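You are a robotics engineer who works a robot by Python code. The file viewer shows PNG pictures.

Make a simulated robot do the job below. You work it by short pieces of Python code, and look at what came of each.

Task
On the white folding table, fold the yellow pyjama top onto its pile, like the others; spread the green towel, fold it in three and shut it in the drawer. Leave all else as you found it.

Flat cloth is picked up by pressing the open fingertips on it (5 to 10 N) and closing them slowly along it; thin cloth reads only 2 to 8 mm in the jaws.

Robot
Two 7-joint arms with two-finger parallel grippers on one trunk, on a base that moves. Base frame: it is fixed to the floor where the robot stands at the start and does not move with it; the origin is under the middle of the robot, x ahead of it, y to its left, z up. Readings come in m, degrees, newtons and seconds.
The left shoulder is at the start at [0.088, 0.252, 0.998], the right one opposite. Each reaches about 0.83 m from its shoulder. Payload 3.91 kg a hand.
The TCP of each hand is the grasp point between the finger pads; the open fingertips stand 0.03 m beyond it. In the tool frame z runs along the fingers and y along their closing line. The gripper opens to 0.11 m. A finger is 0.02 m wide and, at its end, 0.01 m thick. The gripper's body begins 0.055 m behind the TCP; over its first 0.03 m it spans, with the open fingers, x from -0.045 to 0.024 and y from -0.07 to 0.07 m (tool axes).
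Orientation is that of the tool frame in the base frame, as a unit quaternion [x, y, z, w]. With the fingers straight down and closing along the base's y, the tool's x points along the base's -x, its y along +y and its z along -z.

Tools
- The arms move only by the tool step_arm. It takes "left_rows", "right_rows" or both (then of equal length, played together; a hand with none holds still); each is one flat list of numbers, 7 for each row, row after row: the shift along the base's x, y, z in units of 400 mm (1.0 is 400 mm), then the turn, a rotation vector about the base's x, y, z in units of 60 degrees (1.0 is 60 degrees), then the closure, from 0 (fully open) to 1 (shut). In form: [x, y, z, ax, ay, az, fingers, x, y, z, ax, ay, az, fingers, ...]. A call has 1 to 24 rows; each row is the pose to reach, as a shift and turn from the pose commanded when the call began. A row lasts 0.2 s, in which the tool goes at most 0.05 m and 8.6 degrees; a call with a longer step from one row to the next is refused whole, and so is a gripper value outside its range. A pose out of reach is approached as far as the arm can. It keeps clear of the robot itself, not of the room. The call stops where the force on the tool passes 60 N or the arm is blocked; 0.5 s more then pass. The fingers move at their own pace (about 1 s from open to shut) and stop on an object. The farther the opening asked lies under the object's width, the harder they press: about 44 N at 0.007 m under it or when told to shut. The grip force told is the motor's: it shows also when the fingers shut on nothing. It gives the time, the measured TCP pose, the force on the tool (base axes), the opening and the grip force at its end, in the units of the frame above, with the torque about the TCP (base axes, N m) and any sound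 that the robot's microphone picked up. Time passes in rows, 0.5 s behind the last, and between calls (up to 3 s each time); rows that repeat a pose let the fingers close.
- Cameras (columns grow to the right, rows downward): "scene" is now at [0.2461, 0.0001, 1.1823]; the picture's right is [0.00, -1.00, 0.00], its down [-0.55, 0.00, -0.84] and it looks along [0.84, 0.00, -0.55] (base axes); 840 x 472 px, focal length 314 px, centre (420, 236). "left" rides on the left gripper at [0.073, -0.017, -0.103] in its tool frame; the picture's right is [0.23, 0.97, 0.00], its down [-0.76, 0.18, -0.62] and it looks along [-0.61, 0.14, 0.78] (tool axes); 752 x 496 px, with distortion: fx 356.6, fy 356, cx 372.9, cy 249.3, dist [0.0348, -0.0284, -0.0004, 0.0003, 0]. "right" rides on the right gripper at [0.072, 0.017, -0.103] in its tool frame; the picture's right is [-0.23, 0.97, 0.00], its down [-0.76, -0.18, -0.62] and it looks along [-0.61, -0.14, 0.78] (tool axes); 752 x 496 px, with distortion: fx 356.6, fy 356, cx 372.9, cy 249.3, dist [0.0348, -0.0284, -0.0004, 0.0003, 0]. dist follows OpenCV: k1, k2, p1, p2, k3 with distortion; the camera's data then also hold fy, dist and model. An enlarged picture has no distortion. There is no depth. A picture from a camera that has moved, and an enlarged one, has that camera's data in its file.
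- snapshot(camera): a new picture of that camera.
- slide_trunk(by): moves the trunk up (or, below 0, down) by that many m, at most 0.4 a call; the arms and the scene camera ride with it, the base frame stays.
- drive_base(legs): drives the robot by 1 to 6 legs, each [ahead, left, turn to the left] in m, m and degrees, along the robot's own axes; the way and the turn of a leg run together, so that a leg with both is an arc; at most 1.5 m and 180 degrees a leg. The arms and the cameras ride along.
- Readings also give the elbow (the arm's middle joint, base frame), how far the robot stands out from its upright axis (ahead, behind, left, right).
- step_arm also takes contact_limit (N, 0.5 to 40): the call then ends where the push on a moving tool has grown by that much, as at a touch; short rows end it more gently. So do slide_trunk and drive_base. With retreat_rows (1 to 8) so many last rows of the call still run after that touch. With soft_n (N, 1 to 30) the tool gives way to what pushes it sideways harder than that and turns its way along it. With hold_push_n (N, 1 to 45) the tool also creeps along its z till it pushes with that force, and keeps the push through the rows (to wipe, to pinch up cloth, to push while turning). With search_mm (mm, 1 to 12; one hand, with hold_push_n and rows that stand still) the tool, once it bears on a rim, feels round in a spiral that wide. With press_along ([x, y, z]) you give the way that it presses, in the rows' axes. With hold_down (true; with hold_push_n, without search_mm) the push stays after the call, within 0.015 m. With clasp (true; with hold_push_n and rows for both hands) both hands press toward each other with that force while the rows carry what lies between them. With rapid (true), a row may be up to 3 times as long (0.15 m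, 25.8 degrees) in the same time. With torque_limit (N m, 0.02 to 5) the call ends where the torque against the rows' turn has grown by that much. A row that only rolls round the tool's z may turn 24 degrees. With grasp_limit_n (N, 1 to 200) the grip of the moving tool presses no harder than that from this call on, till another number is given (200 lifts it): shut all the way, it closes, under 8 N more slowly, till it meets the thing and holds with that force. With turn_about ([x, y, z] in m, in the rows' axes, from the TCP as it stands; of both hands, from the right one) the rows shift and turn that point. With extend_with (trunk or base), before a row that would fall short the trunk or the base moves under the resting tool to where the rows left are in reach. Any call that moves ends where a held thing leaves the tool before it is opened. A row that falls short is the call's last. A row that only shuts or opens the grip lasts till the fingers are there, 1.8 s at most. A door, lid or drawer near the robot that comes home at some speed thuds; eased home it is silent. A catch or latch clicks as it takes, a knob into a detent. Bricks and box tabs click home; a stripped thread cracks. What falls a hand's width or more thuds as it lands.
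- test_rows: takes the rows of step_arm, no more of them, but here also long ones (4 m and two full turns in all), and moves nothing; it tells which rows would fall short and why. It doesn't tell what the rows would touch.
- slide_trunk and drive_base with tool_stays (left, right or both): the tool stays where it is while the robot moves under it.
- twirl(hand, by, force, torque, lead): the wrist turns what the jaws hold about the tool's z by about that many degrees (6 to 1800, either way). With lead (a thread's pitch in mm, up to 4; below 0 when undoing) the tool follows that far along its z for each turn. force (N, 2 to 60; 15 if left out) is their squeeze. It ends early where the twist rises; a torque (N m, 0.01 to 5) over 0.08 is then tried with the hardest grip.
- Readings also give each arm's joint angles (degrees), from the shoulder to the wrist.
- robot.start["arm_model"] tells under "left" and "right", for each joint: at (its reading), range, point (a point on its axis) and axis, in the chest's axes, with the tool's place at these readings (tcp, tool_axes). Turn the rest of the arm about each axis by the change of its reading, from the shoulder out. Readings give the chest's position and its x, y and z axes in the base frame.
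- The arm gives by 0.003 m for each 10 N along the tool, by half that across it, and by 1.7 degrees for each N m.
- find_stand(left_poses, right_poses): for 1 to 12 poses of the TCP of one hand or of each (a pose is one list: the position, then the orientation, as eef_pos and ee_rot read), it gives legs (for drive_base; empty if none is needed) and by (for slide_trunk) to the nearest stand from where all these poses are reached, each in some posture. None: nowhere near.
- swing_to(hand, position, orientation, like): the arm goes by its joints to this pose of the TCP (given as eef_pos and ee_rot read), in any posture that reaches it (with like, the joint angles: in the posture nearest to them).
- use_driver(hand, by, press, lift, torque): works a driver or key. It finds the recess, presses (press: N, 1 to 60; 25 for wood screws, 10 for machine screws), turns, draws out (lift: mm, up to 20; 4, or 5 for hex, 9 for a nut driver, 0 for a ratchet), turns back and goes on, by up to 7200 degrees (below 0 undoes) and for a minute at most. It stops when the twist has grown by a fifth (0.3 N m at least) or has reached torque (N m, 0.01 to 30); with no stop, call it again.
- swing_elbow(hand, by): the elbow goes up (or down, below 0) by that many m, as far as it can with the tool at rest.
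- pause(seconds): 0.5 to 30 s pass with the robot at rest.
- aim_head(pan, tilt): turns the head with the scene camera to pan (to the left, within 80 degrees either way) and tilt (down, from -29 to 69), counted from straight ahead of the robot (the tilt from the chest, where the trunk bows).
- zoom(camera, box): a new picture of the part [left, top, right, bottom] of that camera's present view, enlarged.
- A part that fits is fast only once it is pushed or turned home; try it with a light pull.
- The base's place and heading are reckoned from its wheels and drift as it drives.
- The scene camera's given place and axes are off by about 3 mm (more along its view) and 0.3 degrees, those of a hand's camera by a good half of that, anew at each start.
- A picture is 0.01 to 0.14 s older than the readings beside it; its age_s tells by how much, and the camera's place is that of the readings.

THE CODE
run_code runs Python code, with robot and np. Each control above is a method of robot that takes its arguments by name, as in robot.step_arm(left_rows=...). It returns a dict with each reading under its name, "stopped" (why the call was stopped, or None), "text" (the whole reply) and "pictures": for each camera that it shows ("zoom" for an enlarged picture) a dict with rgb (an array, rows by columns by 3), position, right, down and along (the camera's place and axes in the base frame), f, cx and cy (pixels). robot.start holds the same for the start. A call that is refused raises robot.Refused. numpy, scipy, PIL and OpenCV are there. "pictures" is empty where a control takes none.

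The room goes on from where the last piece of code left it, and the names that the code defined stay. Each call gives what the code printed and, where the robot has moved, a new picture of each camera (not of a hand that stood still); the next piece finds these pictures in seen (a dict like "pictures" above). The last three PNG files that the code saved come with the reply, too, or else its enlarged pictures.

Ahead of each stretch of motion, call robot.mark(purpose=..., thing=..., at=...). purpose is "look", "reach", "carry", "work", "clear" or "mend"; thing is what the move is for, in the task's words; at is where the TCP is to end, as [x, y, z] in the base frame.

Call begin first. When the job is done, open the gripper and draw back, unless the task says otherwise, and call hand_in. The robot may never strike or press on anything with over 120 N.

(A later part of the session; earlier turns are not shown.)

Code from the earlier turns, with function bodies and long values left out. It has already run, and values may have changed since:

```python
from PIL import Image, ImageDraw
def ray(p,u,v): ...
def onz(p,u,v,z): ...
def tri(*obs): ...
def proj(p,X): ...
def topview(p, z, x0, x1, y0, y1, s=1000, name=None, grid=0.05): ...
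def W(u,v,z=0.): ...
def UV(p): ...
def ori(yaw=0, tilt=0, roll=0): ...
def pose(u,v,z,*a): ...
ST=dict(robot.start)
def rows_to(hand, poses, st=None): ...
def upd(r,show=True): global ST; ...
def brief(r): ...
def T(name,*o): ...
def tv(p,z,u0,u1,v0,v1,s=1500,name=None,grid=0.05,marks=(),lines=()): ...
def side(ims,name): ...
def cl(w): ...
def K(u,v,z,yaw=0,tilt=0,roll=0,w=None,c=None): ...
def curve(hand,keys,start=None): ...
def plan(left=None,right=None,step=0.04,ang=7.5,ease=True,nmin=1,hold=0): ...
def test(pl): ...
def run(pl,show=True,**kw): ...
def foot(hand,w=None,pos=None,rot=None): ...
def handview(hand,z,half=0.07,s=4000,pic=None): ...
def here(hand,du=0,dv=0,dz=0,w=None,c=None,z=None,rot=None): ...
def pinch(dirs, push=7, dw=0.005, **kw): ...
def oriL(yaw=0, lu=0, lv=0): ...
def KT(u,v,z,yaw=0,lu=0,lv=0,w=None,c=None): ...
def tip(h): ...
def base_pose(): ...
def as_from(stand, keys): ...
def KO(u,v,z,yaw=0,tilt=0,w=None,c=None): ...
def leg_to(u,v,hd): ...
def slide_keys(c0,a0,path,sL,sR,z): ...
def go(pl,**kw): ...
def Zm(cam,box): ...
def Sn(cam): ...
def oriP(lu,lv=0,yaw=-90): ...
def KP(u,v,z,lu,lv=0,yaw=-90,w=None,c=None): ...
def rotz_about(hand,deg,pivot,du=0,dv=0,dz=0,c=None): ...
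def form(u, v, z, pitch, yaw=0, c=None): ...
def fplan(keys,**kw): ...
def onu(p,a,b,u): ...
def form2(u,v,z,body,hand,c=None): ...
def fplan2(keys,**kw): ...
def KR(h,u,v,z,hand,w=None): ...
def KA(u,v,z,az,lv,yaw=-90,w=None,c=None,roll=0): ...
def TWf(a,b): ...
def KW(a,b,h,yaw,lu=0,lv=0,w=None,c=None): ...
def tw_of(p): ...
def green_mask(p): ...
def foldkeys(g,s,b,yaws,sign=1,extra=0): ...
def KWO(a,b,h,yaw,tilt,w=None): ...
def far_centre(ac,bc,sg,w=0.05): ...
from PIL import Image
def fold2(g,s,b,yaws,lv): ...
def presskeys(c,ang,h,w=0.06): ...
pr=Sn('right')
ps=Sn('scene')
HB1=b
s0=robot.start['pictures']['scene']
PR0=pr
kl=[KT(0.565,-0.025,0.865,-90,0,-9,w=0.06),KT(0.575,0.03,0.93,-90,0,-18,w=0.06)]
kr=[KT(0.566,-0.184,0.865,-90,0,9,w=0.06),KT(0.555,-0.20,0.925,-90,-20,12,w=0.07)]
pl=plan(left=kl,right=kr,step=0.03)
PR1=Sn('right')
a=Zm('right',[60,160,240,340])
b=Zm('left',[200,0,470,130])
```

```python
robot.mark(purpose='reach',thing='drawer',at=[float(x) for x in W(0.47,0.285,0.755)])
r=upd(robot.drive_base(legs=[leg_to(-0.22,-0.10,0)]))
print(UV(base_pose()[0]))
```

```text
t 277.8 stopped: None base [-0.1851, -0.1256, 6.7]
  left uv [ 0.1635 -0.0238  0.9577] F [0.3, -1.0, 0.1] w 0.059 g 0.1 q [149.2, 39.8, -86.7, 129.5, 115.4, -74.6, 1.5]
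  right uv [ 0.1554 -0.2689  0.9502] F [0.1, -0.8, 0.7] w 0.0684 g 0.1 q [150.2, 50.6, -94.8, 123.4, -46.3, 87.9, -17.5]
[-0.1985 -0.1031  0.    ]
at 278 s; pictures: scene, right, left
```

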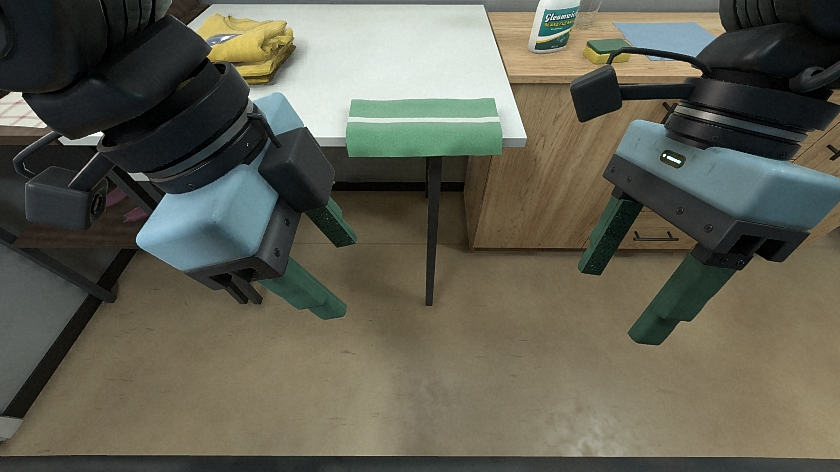

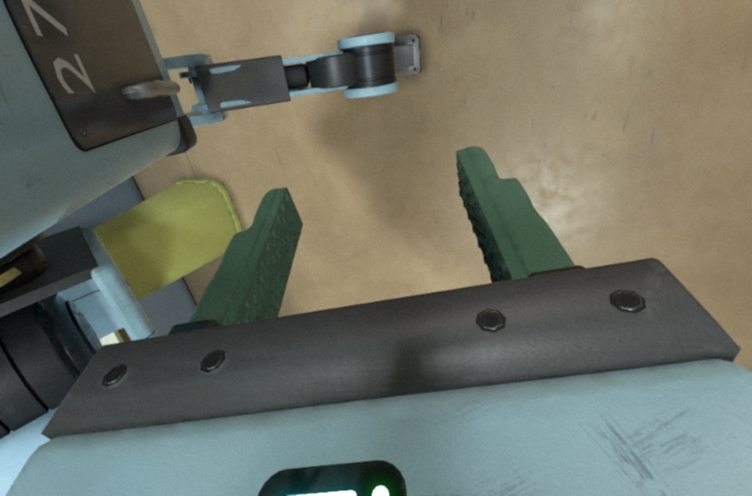

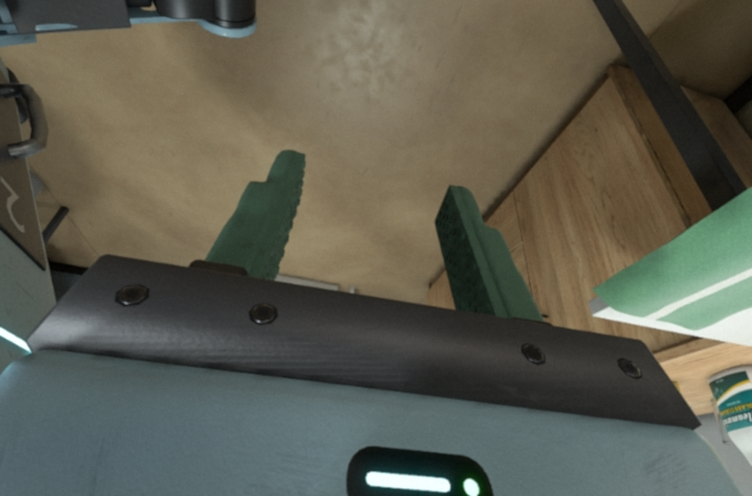

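```python
s0=robot.start['pictures']['scene']
HL=T('handle L bend',(s0,152/2,853/2),(HB1,140,306))
HR=T('handle R bend',(s0,352/2,833/2),(HB1,497,303))
p=Sn('scene')
zc=Zm('scene',[330,85,540,175]);Image.fromarray(zc['rgb']).save('a.png')
print('corner now',UV(onz(p,527,138,0.824)),'before',UV(onz(ps,670,385,0.824)),'start',UV(onz(s0,1101/2,667/2,0.824)))
for (x,y) in [(573,798),(552,742),(40,858),(178,805),(390,783)]:
    print((x,y),[UV(onu(s0,x/2,y/2,u)).round(3) for u in (0.52,0.53,0.54)])
```

```text
handle L bend [0.5042 0.394  0.7467] [0.0017, 0.0017]
handle R bend [0.504  0.2714 0.7437] [0.0025, 0.0025]
corner now [ 0.5147 -0.2911  0.824 ] before [ 0.5158 -0.2842  0.824 ] start [ 0.5178 -0.2466  0.824 ]
(573, 798) [array([0.532, 0.074, 0.732]), array([0.543, 0.079, 0.715]), array([0.554, 0.083, 0.699])]
(552, 742) [array([0.532, 0.072, 0.799]), array([0.543, 0.077, 0.786]), array([0.553, 0.082, 0.772])]
(40, 858) [array([0.573, 0.421, 0.731]), array([0.585, 0.438, 0.714]), array([0.597, 0.456, 0.698])]
(178, 805) [array([0.56 , 0.314, 0.773]), array([0.572, 0.327, 0.759]), array([0.584, 0.341, 0.744])]
(390, 783) [array([0.545, 0.184, 0.773]), array([0.556, 0.193, 0.758]), array([0.567, 0.201, 0.743])]
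at 278 s; pictures: a.png
```

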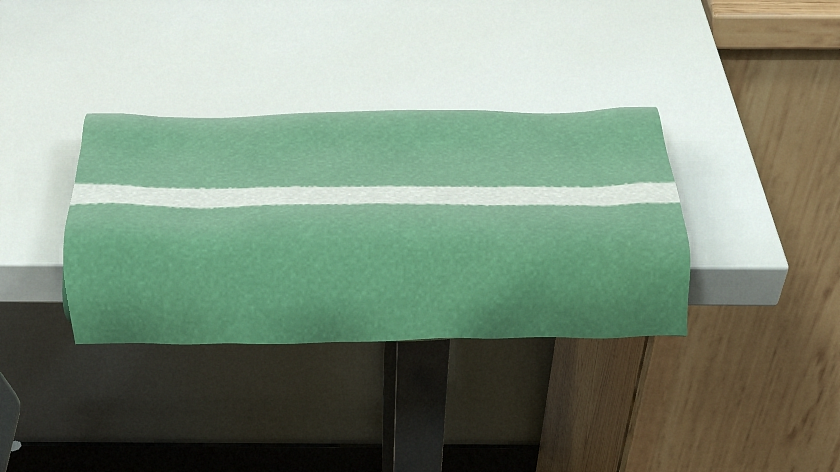

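```python
T('flap L',(ps,350,436),(zc,75,343));T('flap R',(ps,638,433),(zc,687,335))
print('cam',UV(np.array(HB1['position'])))
for z in (0.74,0.755,0.77): print(z,UV(onz(HB1,140,306,z)),UV(onz(HB1,497,303,z)),UV(onz(HB1,320,292,z)),UV(onz(HB1,320,323,z)),'edge',UV(onz(HB1,320,210,0.824)))
for z in (0.74,0.755,0.77): print(z,UV(onz(s0,76,426.5,z)),UV(onz(s0,176,416.5,z)),'edge',UV(onz(s0,126,374,0.824)))
print('table edge lower',UV(onz(zc,780,304,0.80)),UV(onz(zc,788,268,0.824)))
```

```text
flap L [0.4786 0.026  0.8106] [0.0023, 0.0023]
flap R [ 0.4771 -0.241   0.8158] [0.001, 0.001]
cam [ 0.4442 -0.0369  1.1585]
0.74 [0.5048 0.3985 0.74  ] [0.5042 0.2711 0.74  ] [0.5084 0.3367 0.74  ] [0.4987 0.3308 0.74  ] edge [0.5174 0.2751 0.824 ]
0.755 [0.5026 0.3829 0.755 ] [0.502 0.26  0.755] [0.5061 0.3234 0.755 ] [0.4968 0.3176 0.755 ] edge [0.5174 0.2751 0.824 ]
0.77 [0.5005 0.3673 0.77  ] [0.4999 0.249  0.77  ] [0.5038 0.31   0.77  ] [0.4948 0.3044 0.77  ] edge [0.5174 0.2751 0.824 ]
0.74 [0.509  0.4028 0.74  ] [0.5074 0.2771 0.74  ] edge [0.5199 0.3083 0.824 ]
0.755 [0.5001 0.3882 0.755 ] [0.4984 0.2667 0.755 ] edge [0.5199 0.3083 0.824 ]
0.77 [0.4911 0.3736 0.77  ] [0.4895 0.2564 0.77  ] edge [0.5199 0.3083 0.824 ]
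table edge lower [ 0.5213 -0.2952  0.8   ] [ 0.5146 -0.2911  0.824 ]
at 278 s; pictures: none, as the robot has not moved
```

```python
for (x,y) in [(573,798),(552,742),(40,858),(178,805),(390,783)]:
    print((x,y),[onu(s0,x/2,y/2,u).round(3) for u in (0.54,0.55,0.56)])
HU,HV,HZ=0.502,0.33,0.747
def hk(du,lean,az,w,back=0):
    k=KP(HU+du,HV,HZ,lean,az,w=w);d=k[1].apply([0,0,1])
    return (k[0]+d*(0.019-back),k[1],k[2])
for lean in (45,55,65,75):
    for az in (0,-15,-30):
        pl=plan(left=[hk(0,lean,az,0.05,0.07),hk(0,lean,az,0.05),hk(-0.30,lean,az,0.05)])
        print(lean,az,test(pl))
```

```text
(573, 798) [array([0.54 , 0.147, 0.699]), array([0.55 , 0.153, 0.683]), array([0.56 , 0.159, 0.666])]
(552, 742) [array([0.54 , 0.146, 0.772]), array([0.55 , 0.152, 0.758]), array([0.56 , 0.158, 0.744])]
(40, 858) [array([0.54 , 0.522, 0.698]), array([0.55 , 0.541, 0.681]), array([0.56 , 0.559, 0.665])]
(178, 805) [array([0.54 , 0.407, 0.744]), array([0.55 , 0.421, 0.729]), array([0.56 , 0.436, 0.714])]
(390, 783) [array([0.54 , 0.266, 0.743]), array([0.55 , 0.276, 0.728]), array([0.56 , 0.286, 0.714])]
45 0 (36, 'every row is in reach')
45 -15 (36, 'every row is in reach')
45 -30 (37, 'every row is in reach')
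55 0 (37, 'every row is in reach')
55 -15 (38, 'every row is in reach')
55 -30 (38, 'every row is in reach')
65 0 (38, 'every row is in reach')
65 -15 (38, 'every row is in reach')
65 -30 (39, 'every row is in reach')
75 0 (39, 'every row is in reach')
75 -15 (39, 'every row is in reach')
75 -30 (39, 'every row is in reach')
at 278 s; pictures: scene
```

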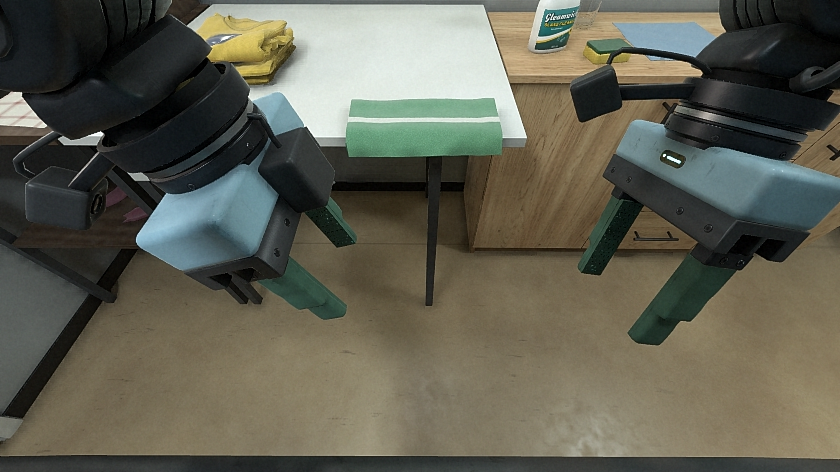

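```python
def hk(du,lean,az,w,back=0):
    k=KP(HU+du,HV,HZ,lean,az,w=w);d=k[1].apply([0,0,1])
    return (k[0]+d*(0.016-back),k[1],k[2])
pl=plan(left=[hk(0,65,0,0.042,0.075)],step=0.045)
robot.mark(purpose='reach',thing='drawer',at=[float(x) for x in hk(0,65,0,0.042)[0]])
r=go(pl)
print(ST['left_elbow'])
PL1=Sn('left');zs=Zm('scene',[120,110,330,228]);Image.fromarray(zs['rgb']).save('a.png')
I=Image.fromarray(PL1['rgb']);D=ImageDraw.Draw(I)
for v in (0.27,0.33,0.39):
    x,y=proj(PL1,np.array([W(HU,v,HZ)]))[0];D.ellipse([x-3,y-3,x+3,y+3],fill=(255,0,0))
I.resize((1504,992)).save('b.png')
```

```text
t 281.1 stopped: None base [-0.1858, -0.1236, 6.6]
  left uv [0.4207 0.3303 0.7846] F [0.4, -0.6, -0.1] w 0.0429 g 0.0 q [116.5, 76.0, -103.0, 108.1, 6.0, -31.5, -2.2]
  right uv [ 0.1543 -0.2696  0.9505] F [0.1, -0.9, 0.4] w 0.0684 g 0.0 q [150.4, 50.6, -94.6, 123.4, -46.0, 88.1, -17.4]
  extra {"left joints allow a turn about the tool's z of": [190.0, -320.0]}
[-0.06, 0.4619, 0.9751]
at 281 s; pictures: scene, left, a.png, b.png
```

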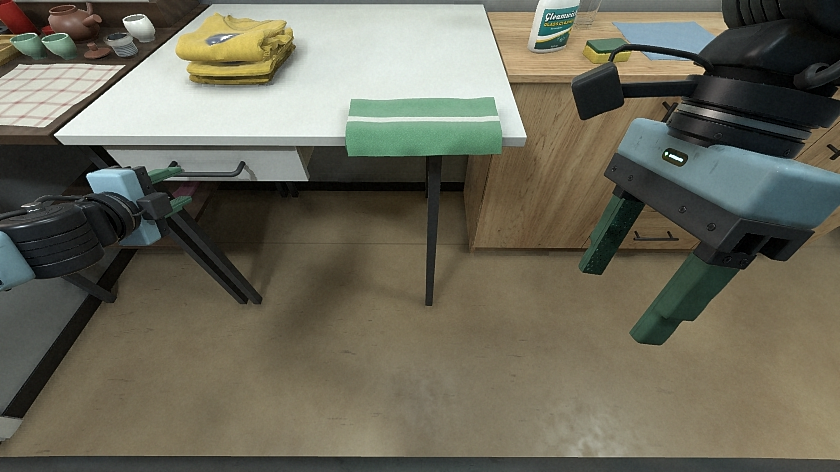

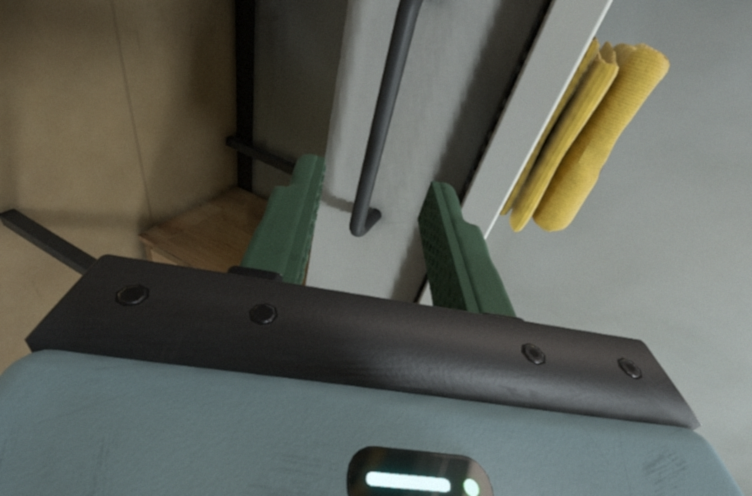

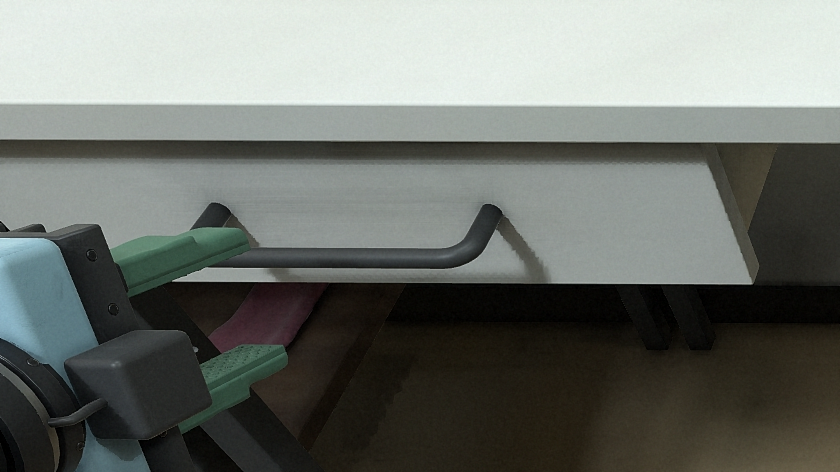

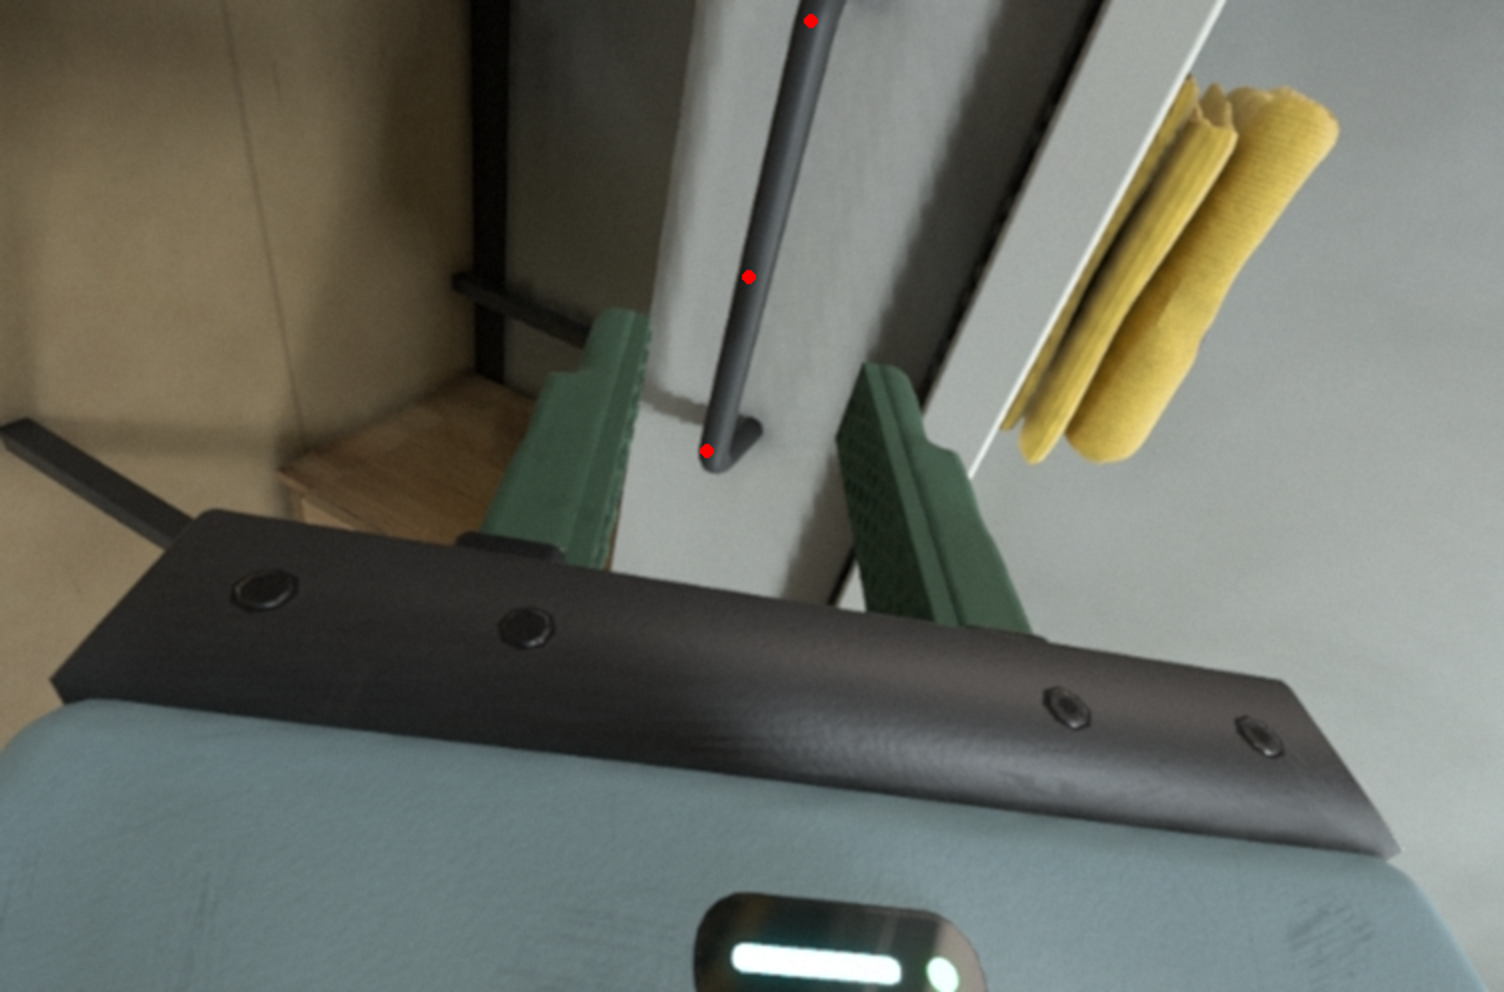

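```python
T('root R',(PL1,375,215),(zs,491,212));T('bend R',(PL1,357,229),(zs,458,256))
p=Sn('scene');zl=Zm('scene',[30,105,150,172]);zr=Zm('scene',[450,105,570,172])
side([Image.fromarray(zl['rgb']),Image.fromarray(zr['rgb'])],'a.png')
```

```text
root R [0.5404 0.2584 0.7465] [0.0013, 0.0013]
bend R [0.5076 0.2633 0.7463] [0.0015, 0.0015]
at 281 s; pictures: a.png
```

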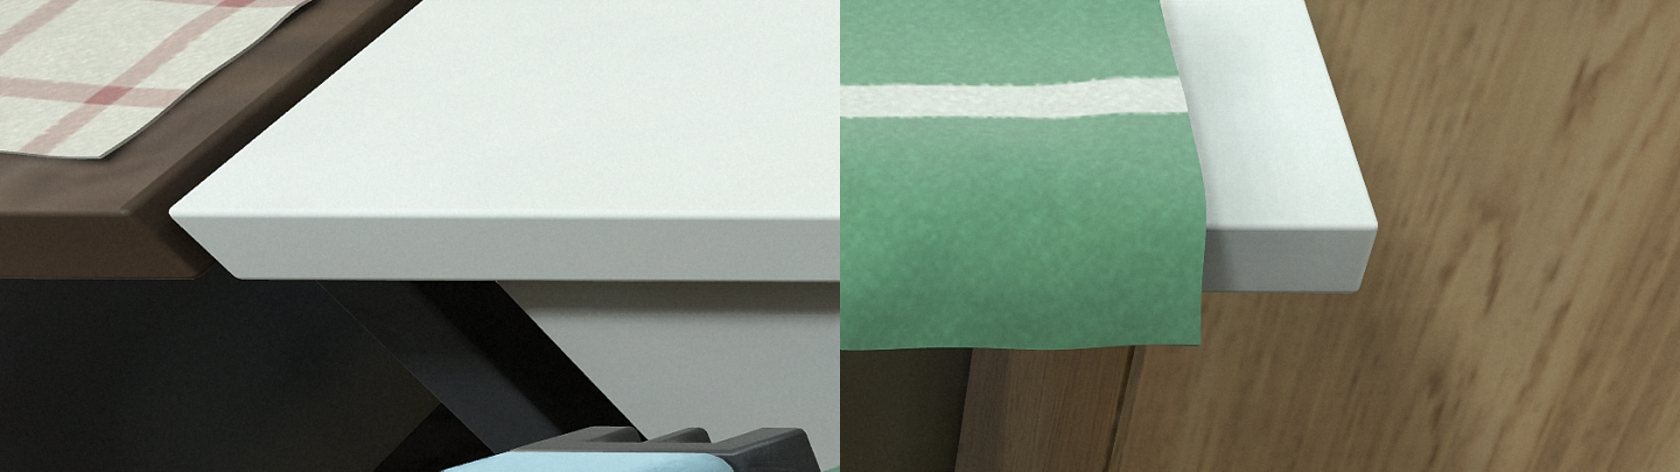

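```python
cL=UV(onz(zl,170,214,0.824));cR=UV(onz(zr,1378-840,228,0.824));print(cL,cR)
DA=np.degrees(np.arctan2(-(cL[0]-cR[0]),cL[1]-cR[1]));print('table angle',DA)
HU,HV,HZ=0.505,0.328,0.748
pl=plan(left=[hk(0,65,0,0.042)],step=0.025)
pl['left']+= [hk(0,65,0,0.02),hk(0,65,0,0.0),hk(0,65,0,0.0)]
r=go(pl)
```

```text
[0.5188 0.5531 0.824 ] [ 0.514  -0.2911  0.824 ]
table angle -0.3252710119223178
t 283.6 stopped: None base [-0.1858, -0.1236, 6.6]
  left uv [0.4923 0.3277 0.7541] F [-1.0, -1.1, 0.0] w 0.0096 g 44.2 q [114.3, 63.2, -103.3, 89.7, 4.0, -25.6, 2.4]
  right uv [ 0.1543 -0.2695  0.9505] F [0.0, -0.8, 0.8] w 0.0684 g 0.1 q [150.2, 50.6, -94.8, 123.4, -46.2, 88.0, -17.5]
  extra {'left_mean force': [-0.48, -0.73, 0.02], 'right_mean force': [0.02, -0.75, 0.71], "left joints allow a turn about the tool's z of": [220.0, -330.0]}
at 284 s; pictures: scene, left
```

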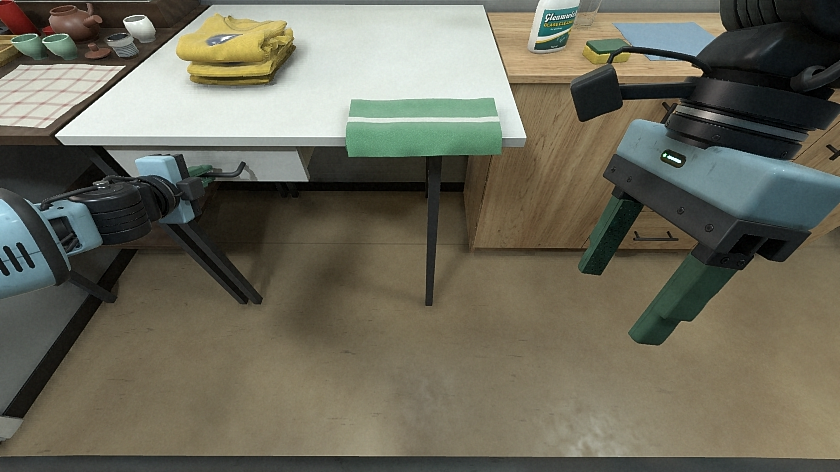

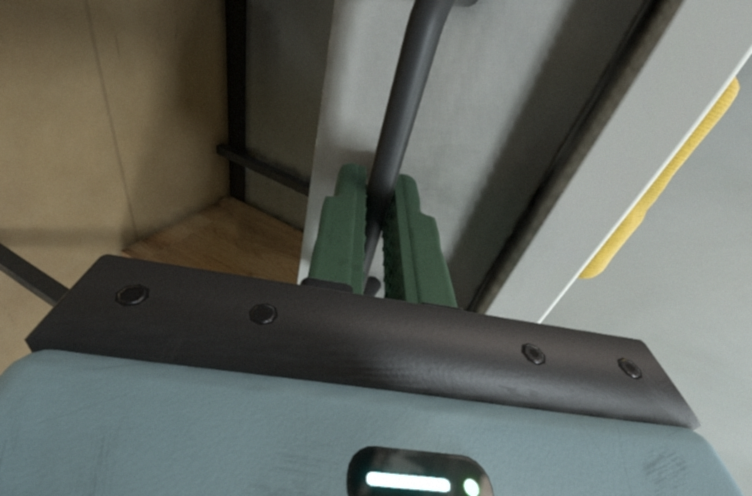

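```python
dv=0.16*np.tan(np.radians(0.3))
k=here('left',-0.16,dv)
robot.mark(purpose='work',thing='drawer',at=[float(x) for x in k[0]])
r=go(plan(left=[k],step=0.02),soft_n=6)
zs=Zm('scene',[60,120,340,278]);Image.fromarray(zs['rgb']).save('a.png')
```

```text
t 286.0 stopped: None base [-0.1858, -0.1236, 6.6]
  left uv [0.3357 0.328  0.7532] F [5.5, -0.2, 0.0] w 0.0096 g 44.2 q [103.2, 85.8, -99.3, 121.0, -11.8, -36.0, 10.5]
  right uv [ 0.1548 -0.2695  0.9503] F [-0.2, -0.9, 0.3] w 0.0684 g 0.1 q [150.2, 50.6, -94.8, 123.4, -46.2, 88.0, -17.5]
  extra {"left joints allow a turn about the tool's z of": [180.0, -160.0]}
at 286 s; pictures: scene, left, a.png
```

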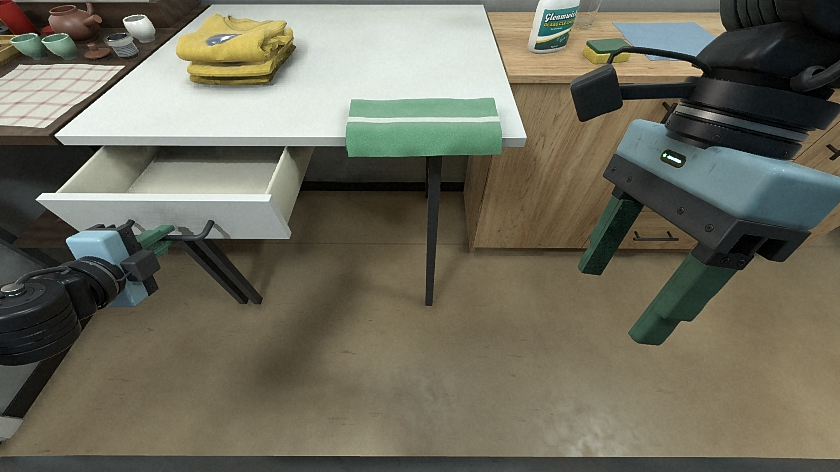

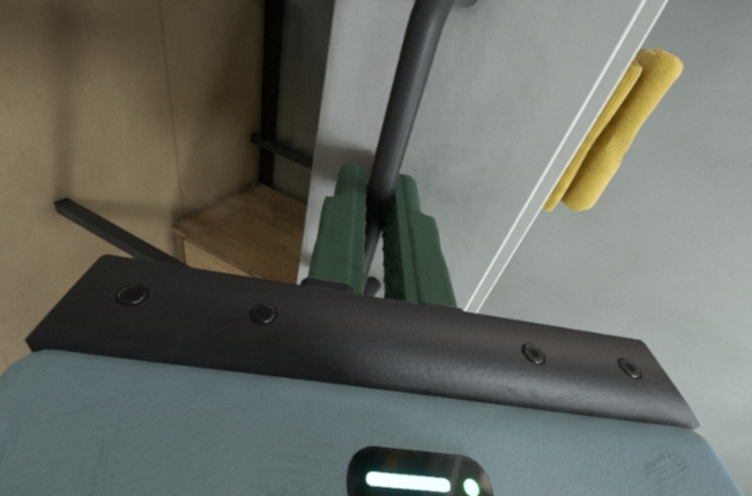

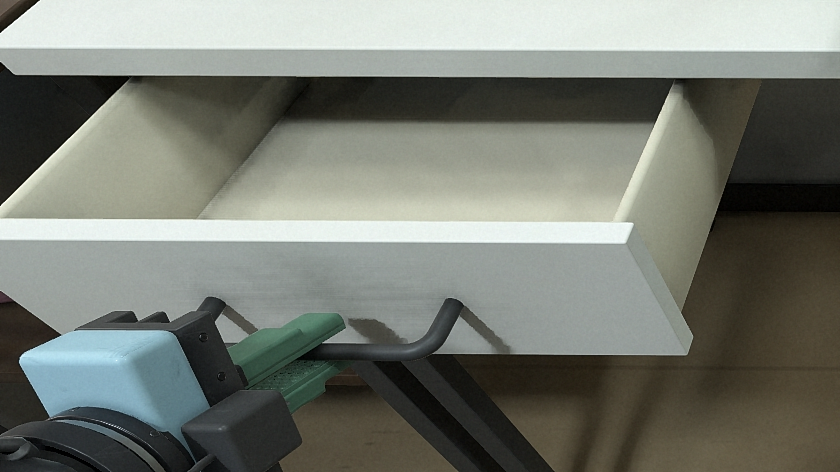

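```python
ZS1=zs
k=here('left',-0.145,0.0007)
robot.mark(purpose='work',thing='drawer',at=[float(x) for x in k[0]])
r=go(plan(left=[k],step=0.02,ease=False),soft_n=6,contact_limit=10)
print(r['text'][:300])
zs=Zm('scene',[0,120,360,322]);Image.fromarray(zs['rgb']).save('a.png');ZS2=zs
```

```text
t 292.2 stopped: None base [-0.1858, -0.1236, 6.6]
  left uv [0.19   0.3287 0.7524] F [6.7, -2.2, -3.5] w 0.0096 g 44.3 q [94.8, 105.9, -108.1, 139.6, -39.3, -38.9, 27.3]
  right uv [ 0.1548 -0.2696  0.9504] F [-0.2, -0.7, 0.4] w 0.0684 g 0.0 q [150.2, 50.6, -94.8, 123.4, -46.2, 88.0, -17.5]
  extra {"left joints allow a turn about the tool's z of": [210.0, -250.0]}
time: 292.2
left_eef_pos: [0.1504, 0.3486, 0.7524]
left_ee_rot: [0.559, 0.63, 0.4, 0.361]
left_wrist_force: [6.7, -2.2, -3.5]
left_ft_torque: [-0.07, -0.04, 0.14]
left_gripper_width: 0.0096
left_grasp_force: 44.3
left_joint angles: [94.8, 105.9, -108.1, 139.6, -39.3, -38.9, 27.3]
left_elbow: [-0.226
at 292 s; pictures: scene, left, a.png
```

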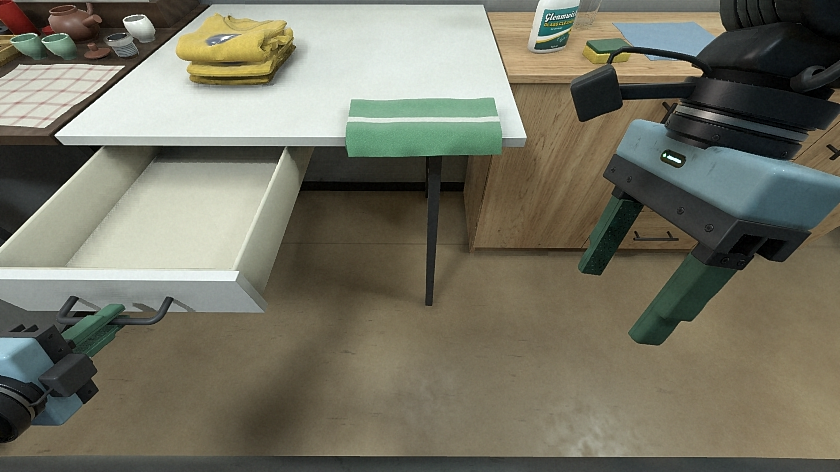

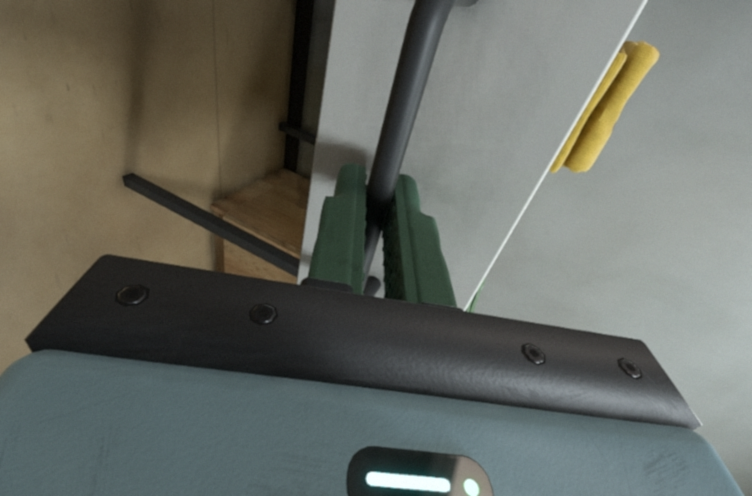

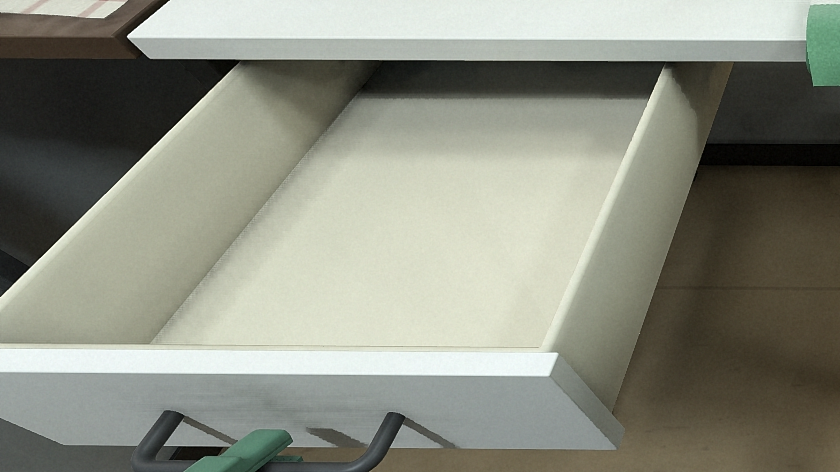

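```python
print('front top R',onu(ZS2,549,375,0.238),'front bottom R',onu(ZS2,620,449,0.238),'bottom L',onu(ZS2,68,445,0.238))
print('first',onu(ZS1,626,243,0.383),onu(ZS1,688,354,0.383))
zt=onu(ZS2,549,375,0.238)[2]
print('front inner R',UV(onz(ZS2,557,352,zt)),'inner front box edge',UV(onz(ZS2,300,346,zt-0.008)))
for z in (0.775,0.785,0.795):
    print(z,'R wall outer',UV(onz(ZS2,551,350,z)),UV(onz(ZS2,670,65,z)),'inner',UV(onz(ZS2,541,348,z)),UV(onz(ZS2,664,65,z)),'L wall outer',UV(onz(ZS2,2,295,z)),UV(onz(ZS2,238,63,z)))
for z in (0.69,0.70,0.71,0.72):
    print(z,'floor L',UV(onz(ZS2,152,342,z)),UV(onz(ZS2,380,63,z)),'outer bottom R',UV(onz(ZS2,614,410,z)),UV(onz(ZS2,733,63,z)))
print(ST['left_elbow'],ST['stands out'])
```

```text
front top R [0.238  0.1393 0.7989] front bottom R [0.238  0.1375 0.7012] bottom L [0.238  0.4993 0.7062]
first [0.383  0.1392 0.797 ] [0.383  0.138  0.6997]
front inner R [0.253  0.1402 0.7989] inner front box edge [0.2618 0.2979 0.7909]
0.775 R wall outer [0.2691 0.1605 0.775 ] [0.5514 0.1615 0.775 ] inner [0.2705 0.1671 0.775 ] [0.5514 0.1666 0.775 ] L wall outer [0.3101 0.5296 0.775 ] [0.5536 0.5291 0.775 ]
0.785 R wall outer [0.2629 0.1536 0.785 ] [0.5378 0.1546 0.785 ] inner [0.2643 0.1601 0.785 ] [0.5378 0.1596 0.785 ] L wall outer [0.3028 0.5131 0.785 ] [0.5399 0.5126 0.785 ]
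0.795 R wall outer [0.2568 0.1468 0.795 ] [0.5243 0.1478 0.795 ] inner [0.2581 0.153  0.795 ] [0.5243 0.1526 0.795 ] L wall outer [0.2956 0.4966 0.795 ] [0.5263 0.4961 0.795 ]
0.69 floor L [0.3282 0.5212 0.69  ] [0.6695 0.5218 0.69  ] outer bottom R [0.2723 0.1564 0.69  ] [0.6701 0.1555 0.69  ]
0.7 floor L [0.3219 0.5079 0.7   ] [0.6559 0.5085 0.7   ] outer bottom R [0.2672 0.1509 0.7   ] [0.6564 0.15   0.7   ]
0.71 floor L [0.3156 0.4945 0.71  ] [0.6422 0.4951 0.71  ] outer bottom R [0.2621 0.1454 0.71  ] [0.6428 0.1445 0.71  ]
0.72 floor L [0.3093 0.4812 0.72  ] [0.6286 0.4818 0.72  ] outer bottom R [0.2569 0.1399 0.72  ] [0.6292 0.139  0.72  ]
[-0.2268, 0.4539, 1.026] [0.48, 0.32, 0.65, 0.55]
at 292 s; pictures: none, as the robot has not moved
```

```python
VL,VR=-0.025,-0.188
def ways(lean,ll,lr,z=0.834):
    t=tip('left')
    kl=[KP(t[0],t[1],t[2],65,0,w=0.036),KP(t[0]-0.036,t[1],t[2]+0.018,65,0,w=0.04),KP(0.185,0.27,0.86,62,-5,w=0.05),KP(0.30,0.10,0.885,68,-8,w=0.08),KP(0.44,VL,z+0.008,lean,ll,w=0.092)]
    pr_=here('right')
    kr=[pr_,KP(0.17,-0.275,0.925,-10,12,w=0.07),KP(0.24,-0.26,0.90,20,12,w=0.075),KP(0.34,-0.22,0.87,50,10,w=0.085),KP(0.44,VR,z+0.008,lean,lr,w=0.092)]
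    return kl,kr
for lean in (70,76,82):
  for ll,lr in ((-4,8),(0,10),(-8,4)):
    kl,kr=ways(lean,ll,lr)
    kl+= [KP(0.505,VL,0.834,lean,ll),KP(0.47,VL,0.96,60,ll)];kr+=[KP(0.505,VR,0.834,lean,lr),KP(0.47,VR,0.96,60,lr)]
    print(lean,ll,lr,test(plan(left=kl,right=kr)))
```

```text
70 -4 8 (26, 'left hand would fall short: row 4, 5, 6, 7, 8, 9, 10, 11, 12, 13, 14, 15, 16, 17, 18, 19, 20, 21, 22, 23, 24 (row 4: joint 4 at its end (1 is at the shoulder); short by 0.012 m and 0.0 degrees; another posture of the arm reaches the last pose; with extend_with the robot looks for a place from which the rows are in reach)')
70 0 10 (26, 'left hand would fall short: row 4, 5, 6, 7, 8, 9, 10, 11, 12, 13, 14, 15, 16, 17, 18, 19, 20, 21, 22, 23, 24 (row 4: joint 4 at its end (1 is at the shoulder); short by 0.013 m and 0.0 degrees; another posture of the arm reaches the last pose; with extend_with the robot looks for a place from which the rows are in reach)\nright hand would fall short: row 19, 20 (row 19: joint 3, 5 at its end (1 is at the shoulder); short by 0.059 m and 2.0 degrees; another posture of the arm reaches the last pose; with extend_with the robot looks for a place from which the rows are in reach)')
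70 -8 4 (26, 'left hand would fall short: row 4, 5, 6, 7, 8, 9, 10, 11, 12, 13, 14, 15, 16, 17, 18, 19, 20, 21, 22, 23, 24 (row 4: joint 4 at its end (1 is at the shoulder); short by 0.012 m and 0.0 degrees; another posture of the arm reaches the last pose; with extend_with the robot looks for a place from which the rows are in reach)')
76 -4 8 (26, 'left hand would fall short: row 4, 5, 6, 7, 8, 9, 10, 11, 12, 13, 14, 15, 16, 17, 18, 19, 20, 21, 22, 23, 24 (row 4: joint 4 at its end (1 is at the shoulder); short by 0.013 m and 0.0 degrees; another posture of the arm reaches the last pose; with extend_with the robot looks for a place from which the rows are in reach)\nright hand would fall short: row 18, 19, 20 (row 18: joint 3, 5 at its end (1 is at the shoulder); short by 0.015 m and 3.0 degrees; another posture of the arm reaches the last pose; with extend_with the robot looks for a place from which the rows are in reach)')
76 0 10 (26, 'left hand would fall short: row 4, 5, 6, 7, 8, 9, 10, 11, 12, 13, 14, 15, 16, 17, 18, 19, 20, 21, 22, 23, 24 (row 4: joint 4 at its end (1 is at the shoulder); short by 0.013 m and 0.0 degrees; another posture of the arm reaches the last pose; with extend_with the robot looks for a place from which the rows are in reach)\nright hand would fall short: row 18, 19, 20, 21 (row 18: joint 3, 5 at its end (1 is at the shoulder); short by 0.022 m and 5.0 degrees; another posture of the arm reaches the last pose; with extend_with the robot looks for a place from which the rows are in reach)')
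76 -8 4 (26, 'left hand would fall short: row 4, 5, 6, 7, 8, 9, 10, 11, 12, 13, 14, 15, 16, 17, 18, 19, 20, 21, 22, 23, 24 (row 4: joint 4 at its end (1 is at the shoulder); short by 0.013 m and 0.0 degrees; another posture of the arm reaches the last pose; with extend_with the robot looks for a place from which the rows are in reach)')
82 -4 8 (27, 'left hand would fall short: row 4, 5, 6, 7, 8, 9, 10, 11, 12, 13, 14, 15, 16, 17, 18, 19, 20, 21, 22, 23, 24 (row 4: joint 4 at its end (1 is at the shoulder); short by 0.012 m and 0.0 degrees; another posture of the arm reaches the last pose; with extend_with the robot looks for a place from which the rows are in reach)\nright hand would fall short: row 17, 18, 19, 20, 21 (row 17: joint 3, 5 at its end (1 is at the shoulder); short by 0.018 m and 5.0 degrees; another posture of the arm reaches the last pose; with extend_with the robot looks for a place from which the rows are in reach)')
82 0 10 (27, 'left hand would fall short: row 4, 5, 6, 7, 8, 9, 10, 11, 12, 13, 14, 15, 16, 17, 18, 19, 20, 21, 22, 23, 24 (row 4: joint 4 at its end (1 is at the shoulder); short by 0.012 m and 0.0 degrees; another posture of the arm reaches the last pose; with extend_with the robot looks for a place from which the rows are in reach)\nright hand would fall short: row 16, 17, 18, 19, 20, 21 (row 16: joint 5 at its end (1 is at the shoulder); short by 0.008 m and 2.0 degrees; another posture of the arm reaches the last pose; with extend_with the robot looks for a place from which the rows are in reach)')
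82 -8 4 (27, 'left hand would fall short: row 4, 5, 6, 7, 8, 9, 10, 11, 12, 13, 14, 15, 16, 17, 18, 19, 20, 21, 22, 23, 24 (row 4: joint 4 at its end (1 is at the shoulder); short by 0.012 m and 0.0 degrees; another posture of the arm reaches the last pose; with extend_with the robot looks for a place from which the rows are in reach)\nright hand would fall short: row 18, 19, 20, 21 (row 18: joint 3, 5 at its end (1 is at the shoulder); short by 0.019 m and 5.0 degrees; another posture of the arm reaches the last pose; with extend_with the robot looks for a place from which the rows are in reach)')
at 292 s; pictures: scene
```

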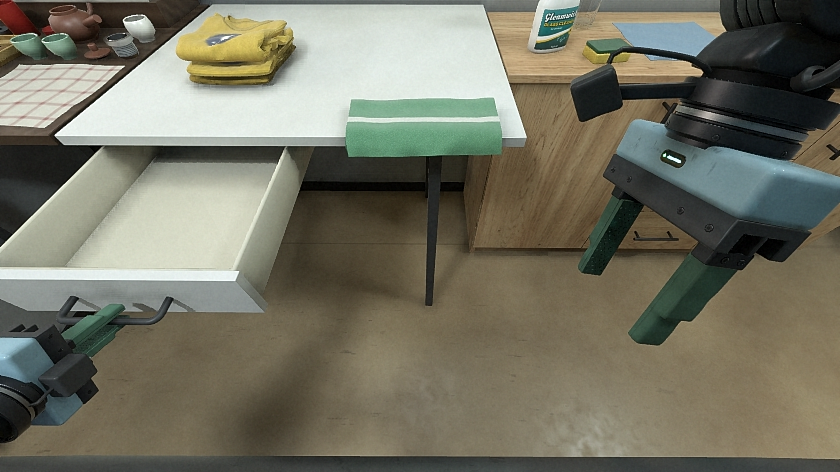

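```python
def KL(u,v,z,lean,lv,w):
    # key by the inner corner of the lower fingertip
    return KP(u+w/2*np.cos(np.radians(lean)),v,z+w/2*np.sin(np.radians(lean)),lean,lv,w=w)
def ways(lean,ll,lr):
    t=tip('left')
    kl=[KP(t[0],t[1],t[2],65,0,w=0.034),KP(0.183,0.334,0.759,56,-11,w=0.038),KP(0.192,0.32,0.84,40,-20,w=0.045),KP(0.30,0.17,0.885,48,-20,w=0.06),KP(0.39,0.03,0.868,62,-12,w=0.075),KL(0.435,VL,0.797,lean,ll,0.08)]
    pr_=here('right')
    kr=[pr_,KP(0.168,-0.275,0.925,-16,12,w=0.07),KP(0.21,-0.265,0.91,5,12,w=0.07),KP(0.31,-0.235,0.885,36,12,w=0.075),KP(0.39,-0.205,0.858,59,10,w=0.08),KL(0.435,VR,0.797,lean,lr,0.08)]
    return kl,kr
for lean in (70,74):
  for ll,lr in ((-4,8),(-6,4),(-6,0)):
    kl,kr=ways(lean,ll,lr)
    kl+= [KL(0.509,VL,0.785,lean,ll,0.08),KL(0.51,VL,0.827,lean,ll,0.008),KP(0.47,VL,0.96,55,ll)];kr+=[KL(0.509,VR,0.785,lean,lr,0.08),KL(0.51,VR,0.827,lean,lr,0.008),KP(0.47,VR,0.96,55,lr)]
    print(lean,ll,lr,test(plan(left=kl,right=kr)))
```

```text
70 -4 8 (27, 'left hand would fall short: row 16, 17, 18, 19, 20, 21, 22, 23, 24 (row 16: joint 1, 2 at its end (1 is at the shoulder); short by 0.013 m and 2.0 degrees; another posture of the arm reaches the last pose; with extend_with the robot looks for a place from which the rows are in reach)\nright hand would fall short: row 18, 19 (row 18: joint 3, 5 at its end (1 is at the shoulder); short by 0.036 m and 1.0 degrees; another posture of the arm reaches the last pose; with extend_with the robot looks for a place from which the rows are in reach)')
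70 -6 4 (27, 'left hand would fall short: row 16, 17, 18, 19, 20, 21, 22, 23, 24 (row 16: joint 1, 2 at its end (1 is at the shoulder); short by 0.007 m and 1.0 degrees; another posture of the arm reaches the last pose; with extend_with the robot looks for a place from which the rows are in reach)')
70 -6 0 (27, 'left hand would fall short: row 16, 17, 18, 19, 20, 21, 22, 23, 24 (row 16: joint 1, 2 at its end (1 is at the shoulder); short by 0.007 m and 1.0 degrees; another posture of the arm reaches the last pose; with extend_with the robot looks for a place from which the rows are in reach)')
74 -4 8 (28, 'left hand would fall short: row 16, 17, 18, 19, 20, 21, 22, 23, 24 (row 16: joint 1, 2 at its end (1 is at the shoulder); short by 0.019 m and 3.0 degrees; another posture of the arm reaches the last pose; with extend_with the robot looks for a place from which the rows are in reach)\nright hand would fall short: row 16, 17, 18, 19, 20, 21 (row 16: joint 3, 5 at its end (1 is at the shoulder); short by 0.025 m and 5.0 degrees; another posture of the arm reaches the last pose; with extend_with the robot looks for a place from which the rows are in reach)')
74 -6 4 (28, 'left hand would fall short: row 16, 17, 18, 19, 20, 21, 22, 23, 24 (row 16: joint 1, 2 at its end (1 is at the shoulder); short by 0.012 m and 2.0 degrees; another posture of the arm reaches the last pose; with extend_with the robot looks for a place from which the rows are in reach)')
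74 -6 0 (28, 'left hand would fall short: row 16, 17, 18, 19, 20, 21, 22, 23, 24 (row 16: joint 1, 2 at its end (1 is at the shoulder); short by 0.011 m and 1.0 degrees; another posture of the arm reaches the last pose; with extend_with the robot looks for a place from which the rows are in reach)')
at 292 s; pictures: scene
```

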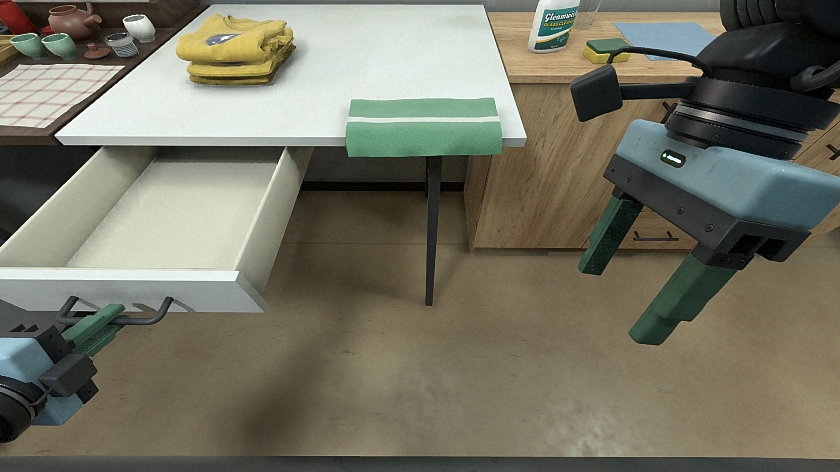

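```python
AM=robot.start['arm_model']
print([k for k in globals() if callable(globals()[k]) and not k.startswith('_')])
print(AM['left'].keys() if isinstance(AM['left'],dict) else type(AM['left']))
print(AM['left']);print(AM['right'])
print(ST['chest position'],ST['chest axes'])
```

```text
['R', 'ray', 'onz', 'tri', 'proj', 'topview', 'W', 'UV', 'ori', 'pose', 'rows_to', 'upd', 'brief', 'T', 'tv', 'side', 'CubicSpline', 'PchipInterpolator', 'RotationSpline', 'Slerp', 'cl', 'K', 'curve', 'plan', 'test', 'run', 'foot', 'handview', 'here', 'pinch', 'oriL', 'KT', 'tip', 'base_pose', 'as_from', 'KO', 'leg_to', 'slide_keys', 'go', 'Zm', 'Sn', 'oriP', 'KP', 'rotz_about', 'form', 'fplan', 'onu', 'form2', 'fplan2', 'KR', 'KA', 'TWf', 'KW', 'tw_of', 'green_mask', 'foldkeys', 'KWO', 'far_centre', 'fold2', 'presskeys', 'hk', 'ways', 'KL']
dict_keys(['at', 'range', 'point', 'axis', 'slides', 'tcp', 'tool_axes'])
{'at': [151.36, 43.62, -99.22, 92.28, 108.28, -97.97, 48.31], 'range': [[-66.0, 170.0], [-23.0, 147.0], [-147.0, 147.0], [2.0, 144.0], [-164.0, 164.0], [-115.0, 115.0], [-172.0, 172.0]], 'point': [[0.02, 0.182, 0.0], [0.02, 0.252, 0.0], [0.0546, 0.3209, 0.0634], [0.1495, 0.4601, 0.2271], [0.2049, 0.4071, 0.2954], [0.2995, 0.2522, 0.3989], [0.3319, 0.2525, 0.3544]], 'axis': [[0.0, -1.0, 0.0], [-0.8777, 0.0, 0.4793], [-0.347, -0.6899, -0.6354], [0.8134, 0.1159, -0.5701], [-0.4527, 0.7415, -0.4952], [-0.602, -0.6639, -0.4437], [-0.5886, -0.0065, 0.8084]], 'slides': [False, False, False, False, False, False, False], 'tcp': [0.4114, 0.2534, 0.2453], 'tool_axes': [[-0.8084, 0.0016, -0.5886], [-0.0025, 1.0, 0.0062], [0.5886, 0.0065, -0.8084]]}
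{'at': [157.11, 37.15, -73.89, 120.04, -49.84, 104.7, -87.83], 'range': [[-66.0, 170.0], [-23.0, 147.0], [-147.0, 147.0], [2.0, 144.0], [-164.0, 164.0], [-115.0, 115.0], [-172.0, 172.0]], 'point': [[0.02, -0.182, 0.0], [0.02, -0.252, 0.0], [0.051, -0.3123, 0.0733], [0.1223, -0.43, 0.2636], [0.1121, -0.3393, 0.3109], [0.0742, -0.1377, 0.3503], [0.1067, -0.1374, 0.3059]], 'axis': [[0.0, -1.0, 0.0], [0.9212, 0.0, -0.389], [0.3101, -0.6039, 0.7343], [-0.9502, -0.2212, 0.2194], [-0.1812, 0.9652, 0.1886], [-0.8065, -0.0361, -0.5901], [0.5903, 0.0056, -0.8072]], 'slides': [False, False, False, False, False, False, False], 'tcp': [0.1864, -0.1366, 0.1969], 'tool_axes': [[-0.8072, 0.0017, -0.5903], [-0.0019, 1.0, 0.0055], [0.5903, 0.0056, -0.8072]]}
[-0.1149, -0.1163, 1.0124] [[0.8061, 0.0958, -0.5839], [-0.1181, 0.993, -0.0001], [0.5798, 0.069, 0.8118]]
at 292 s; pictures: none, as the robot has not moved
```

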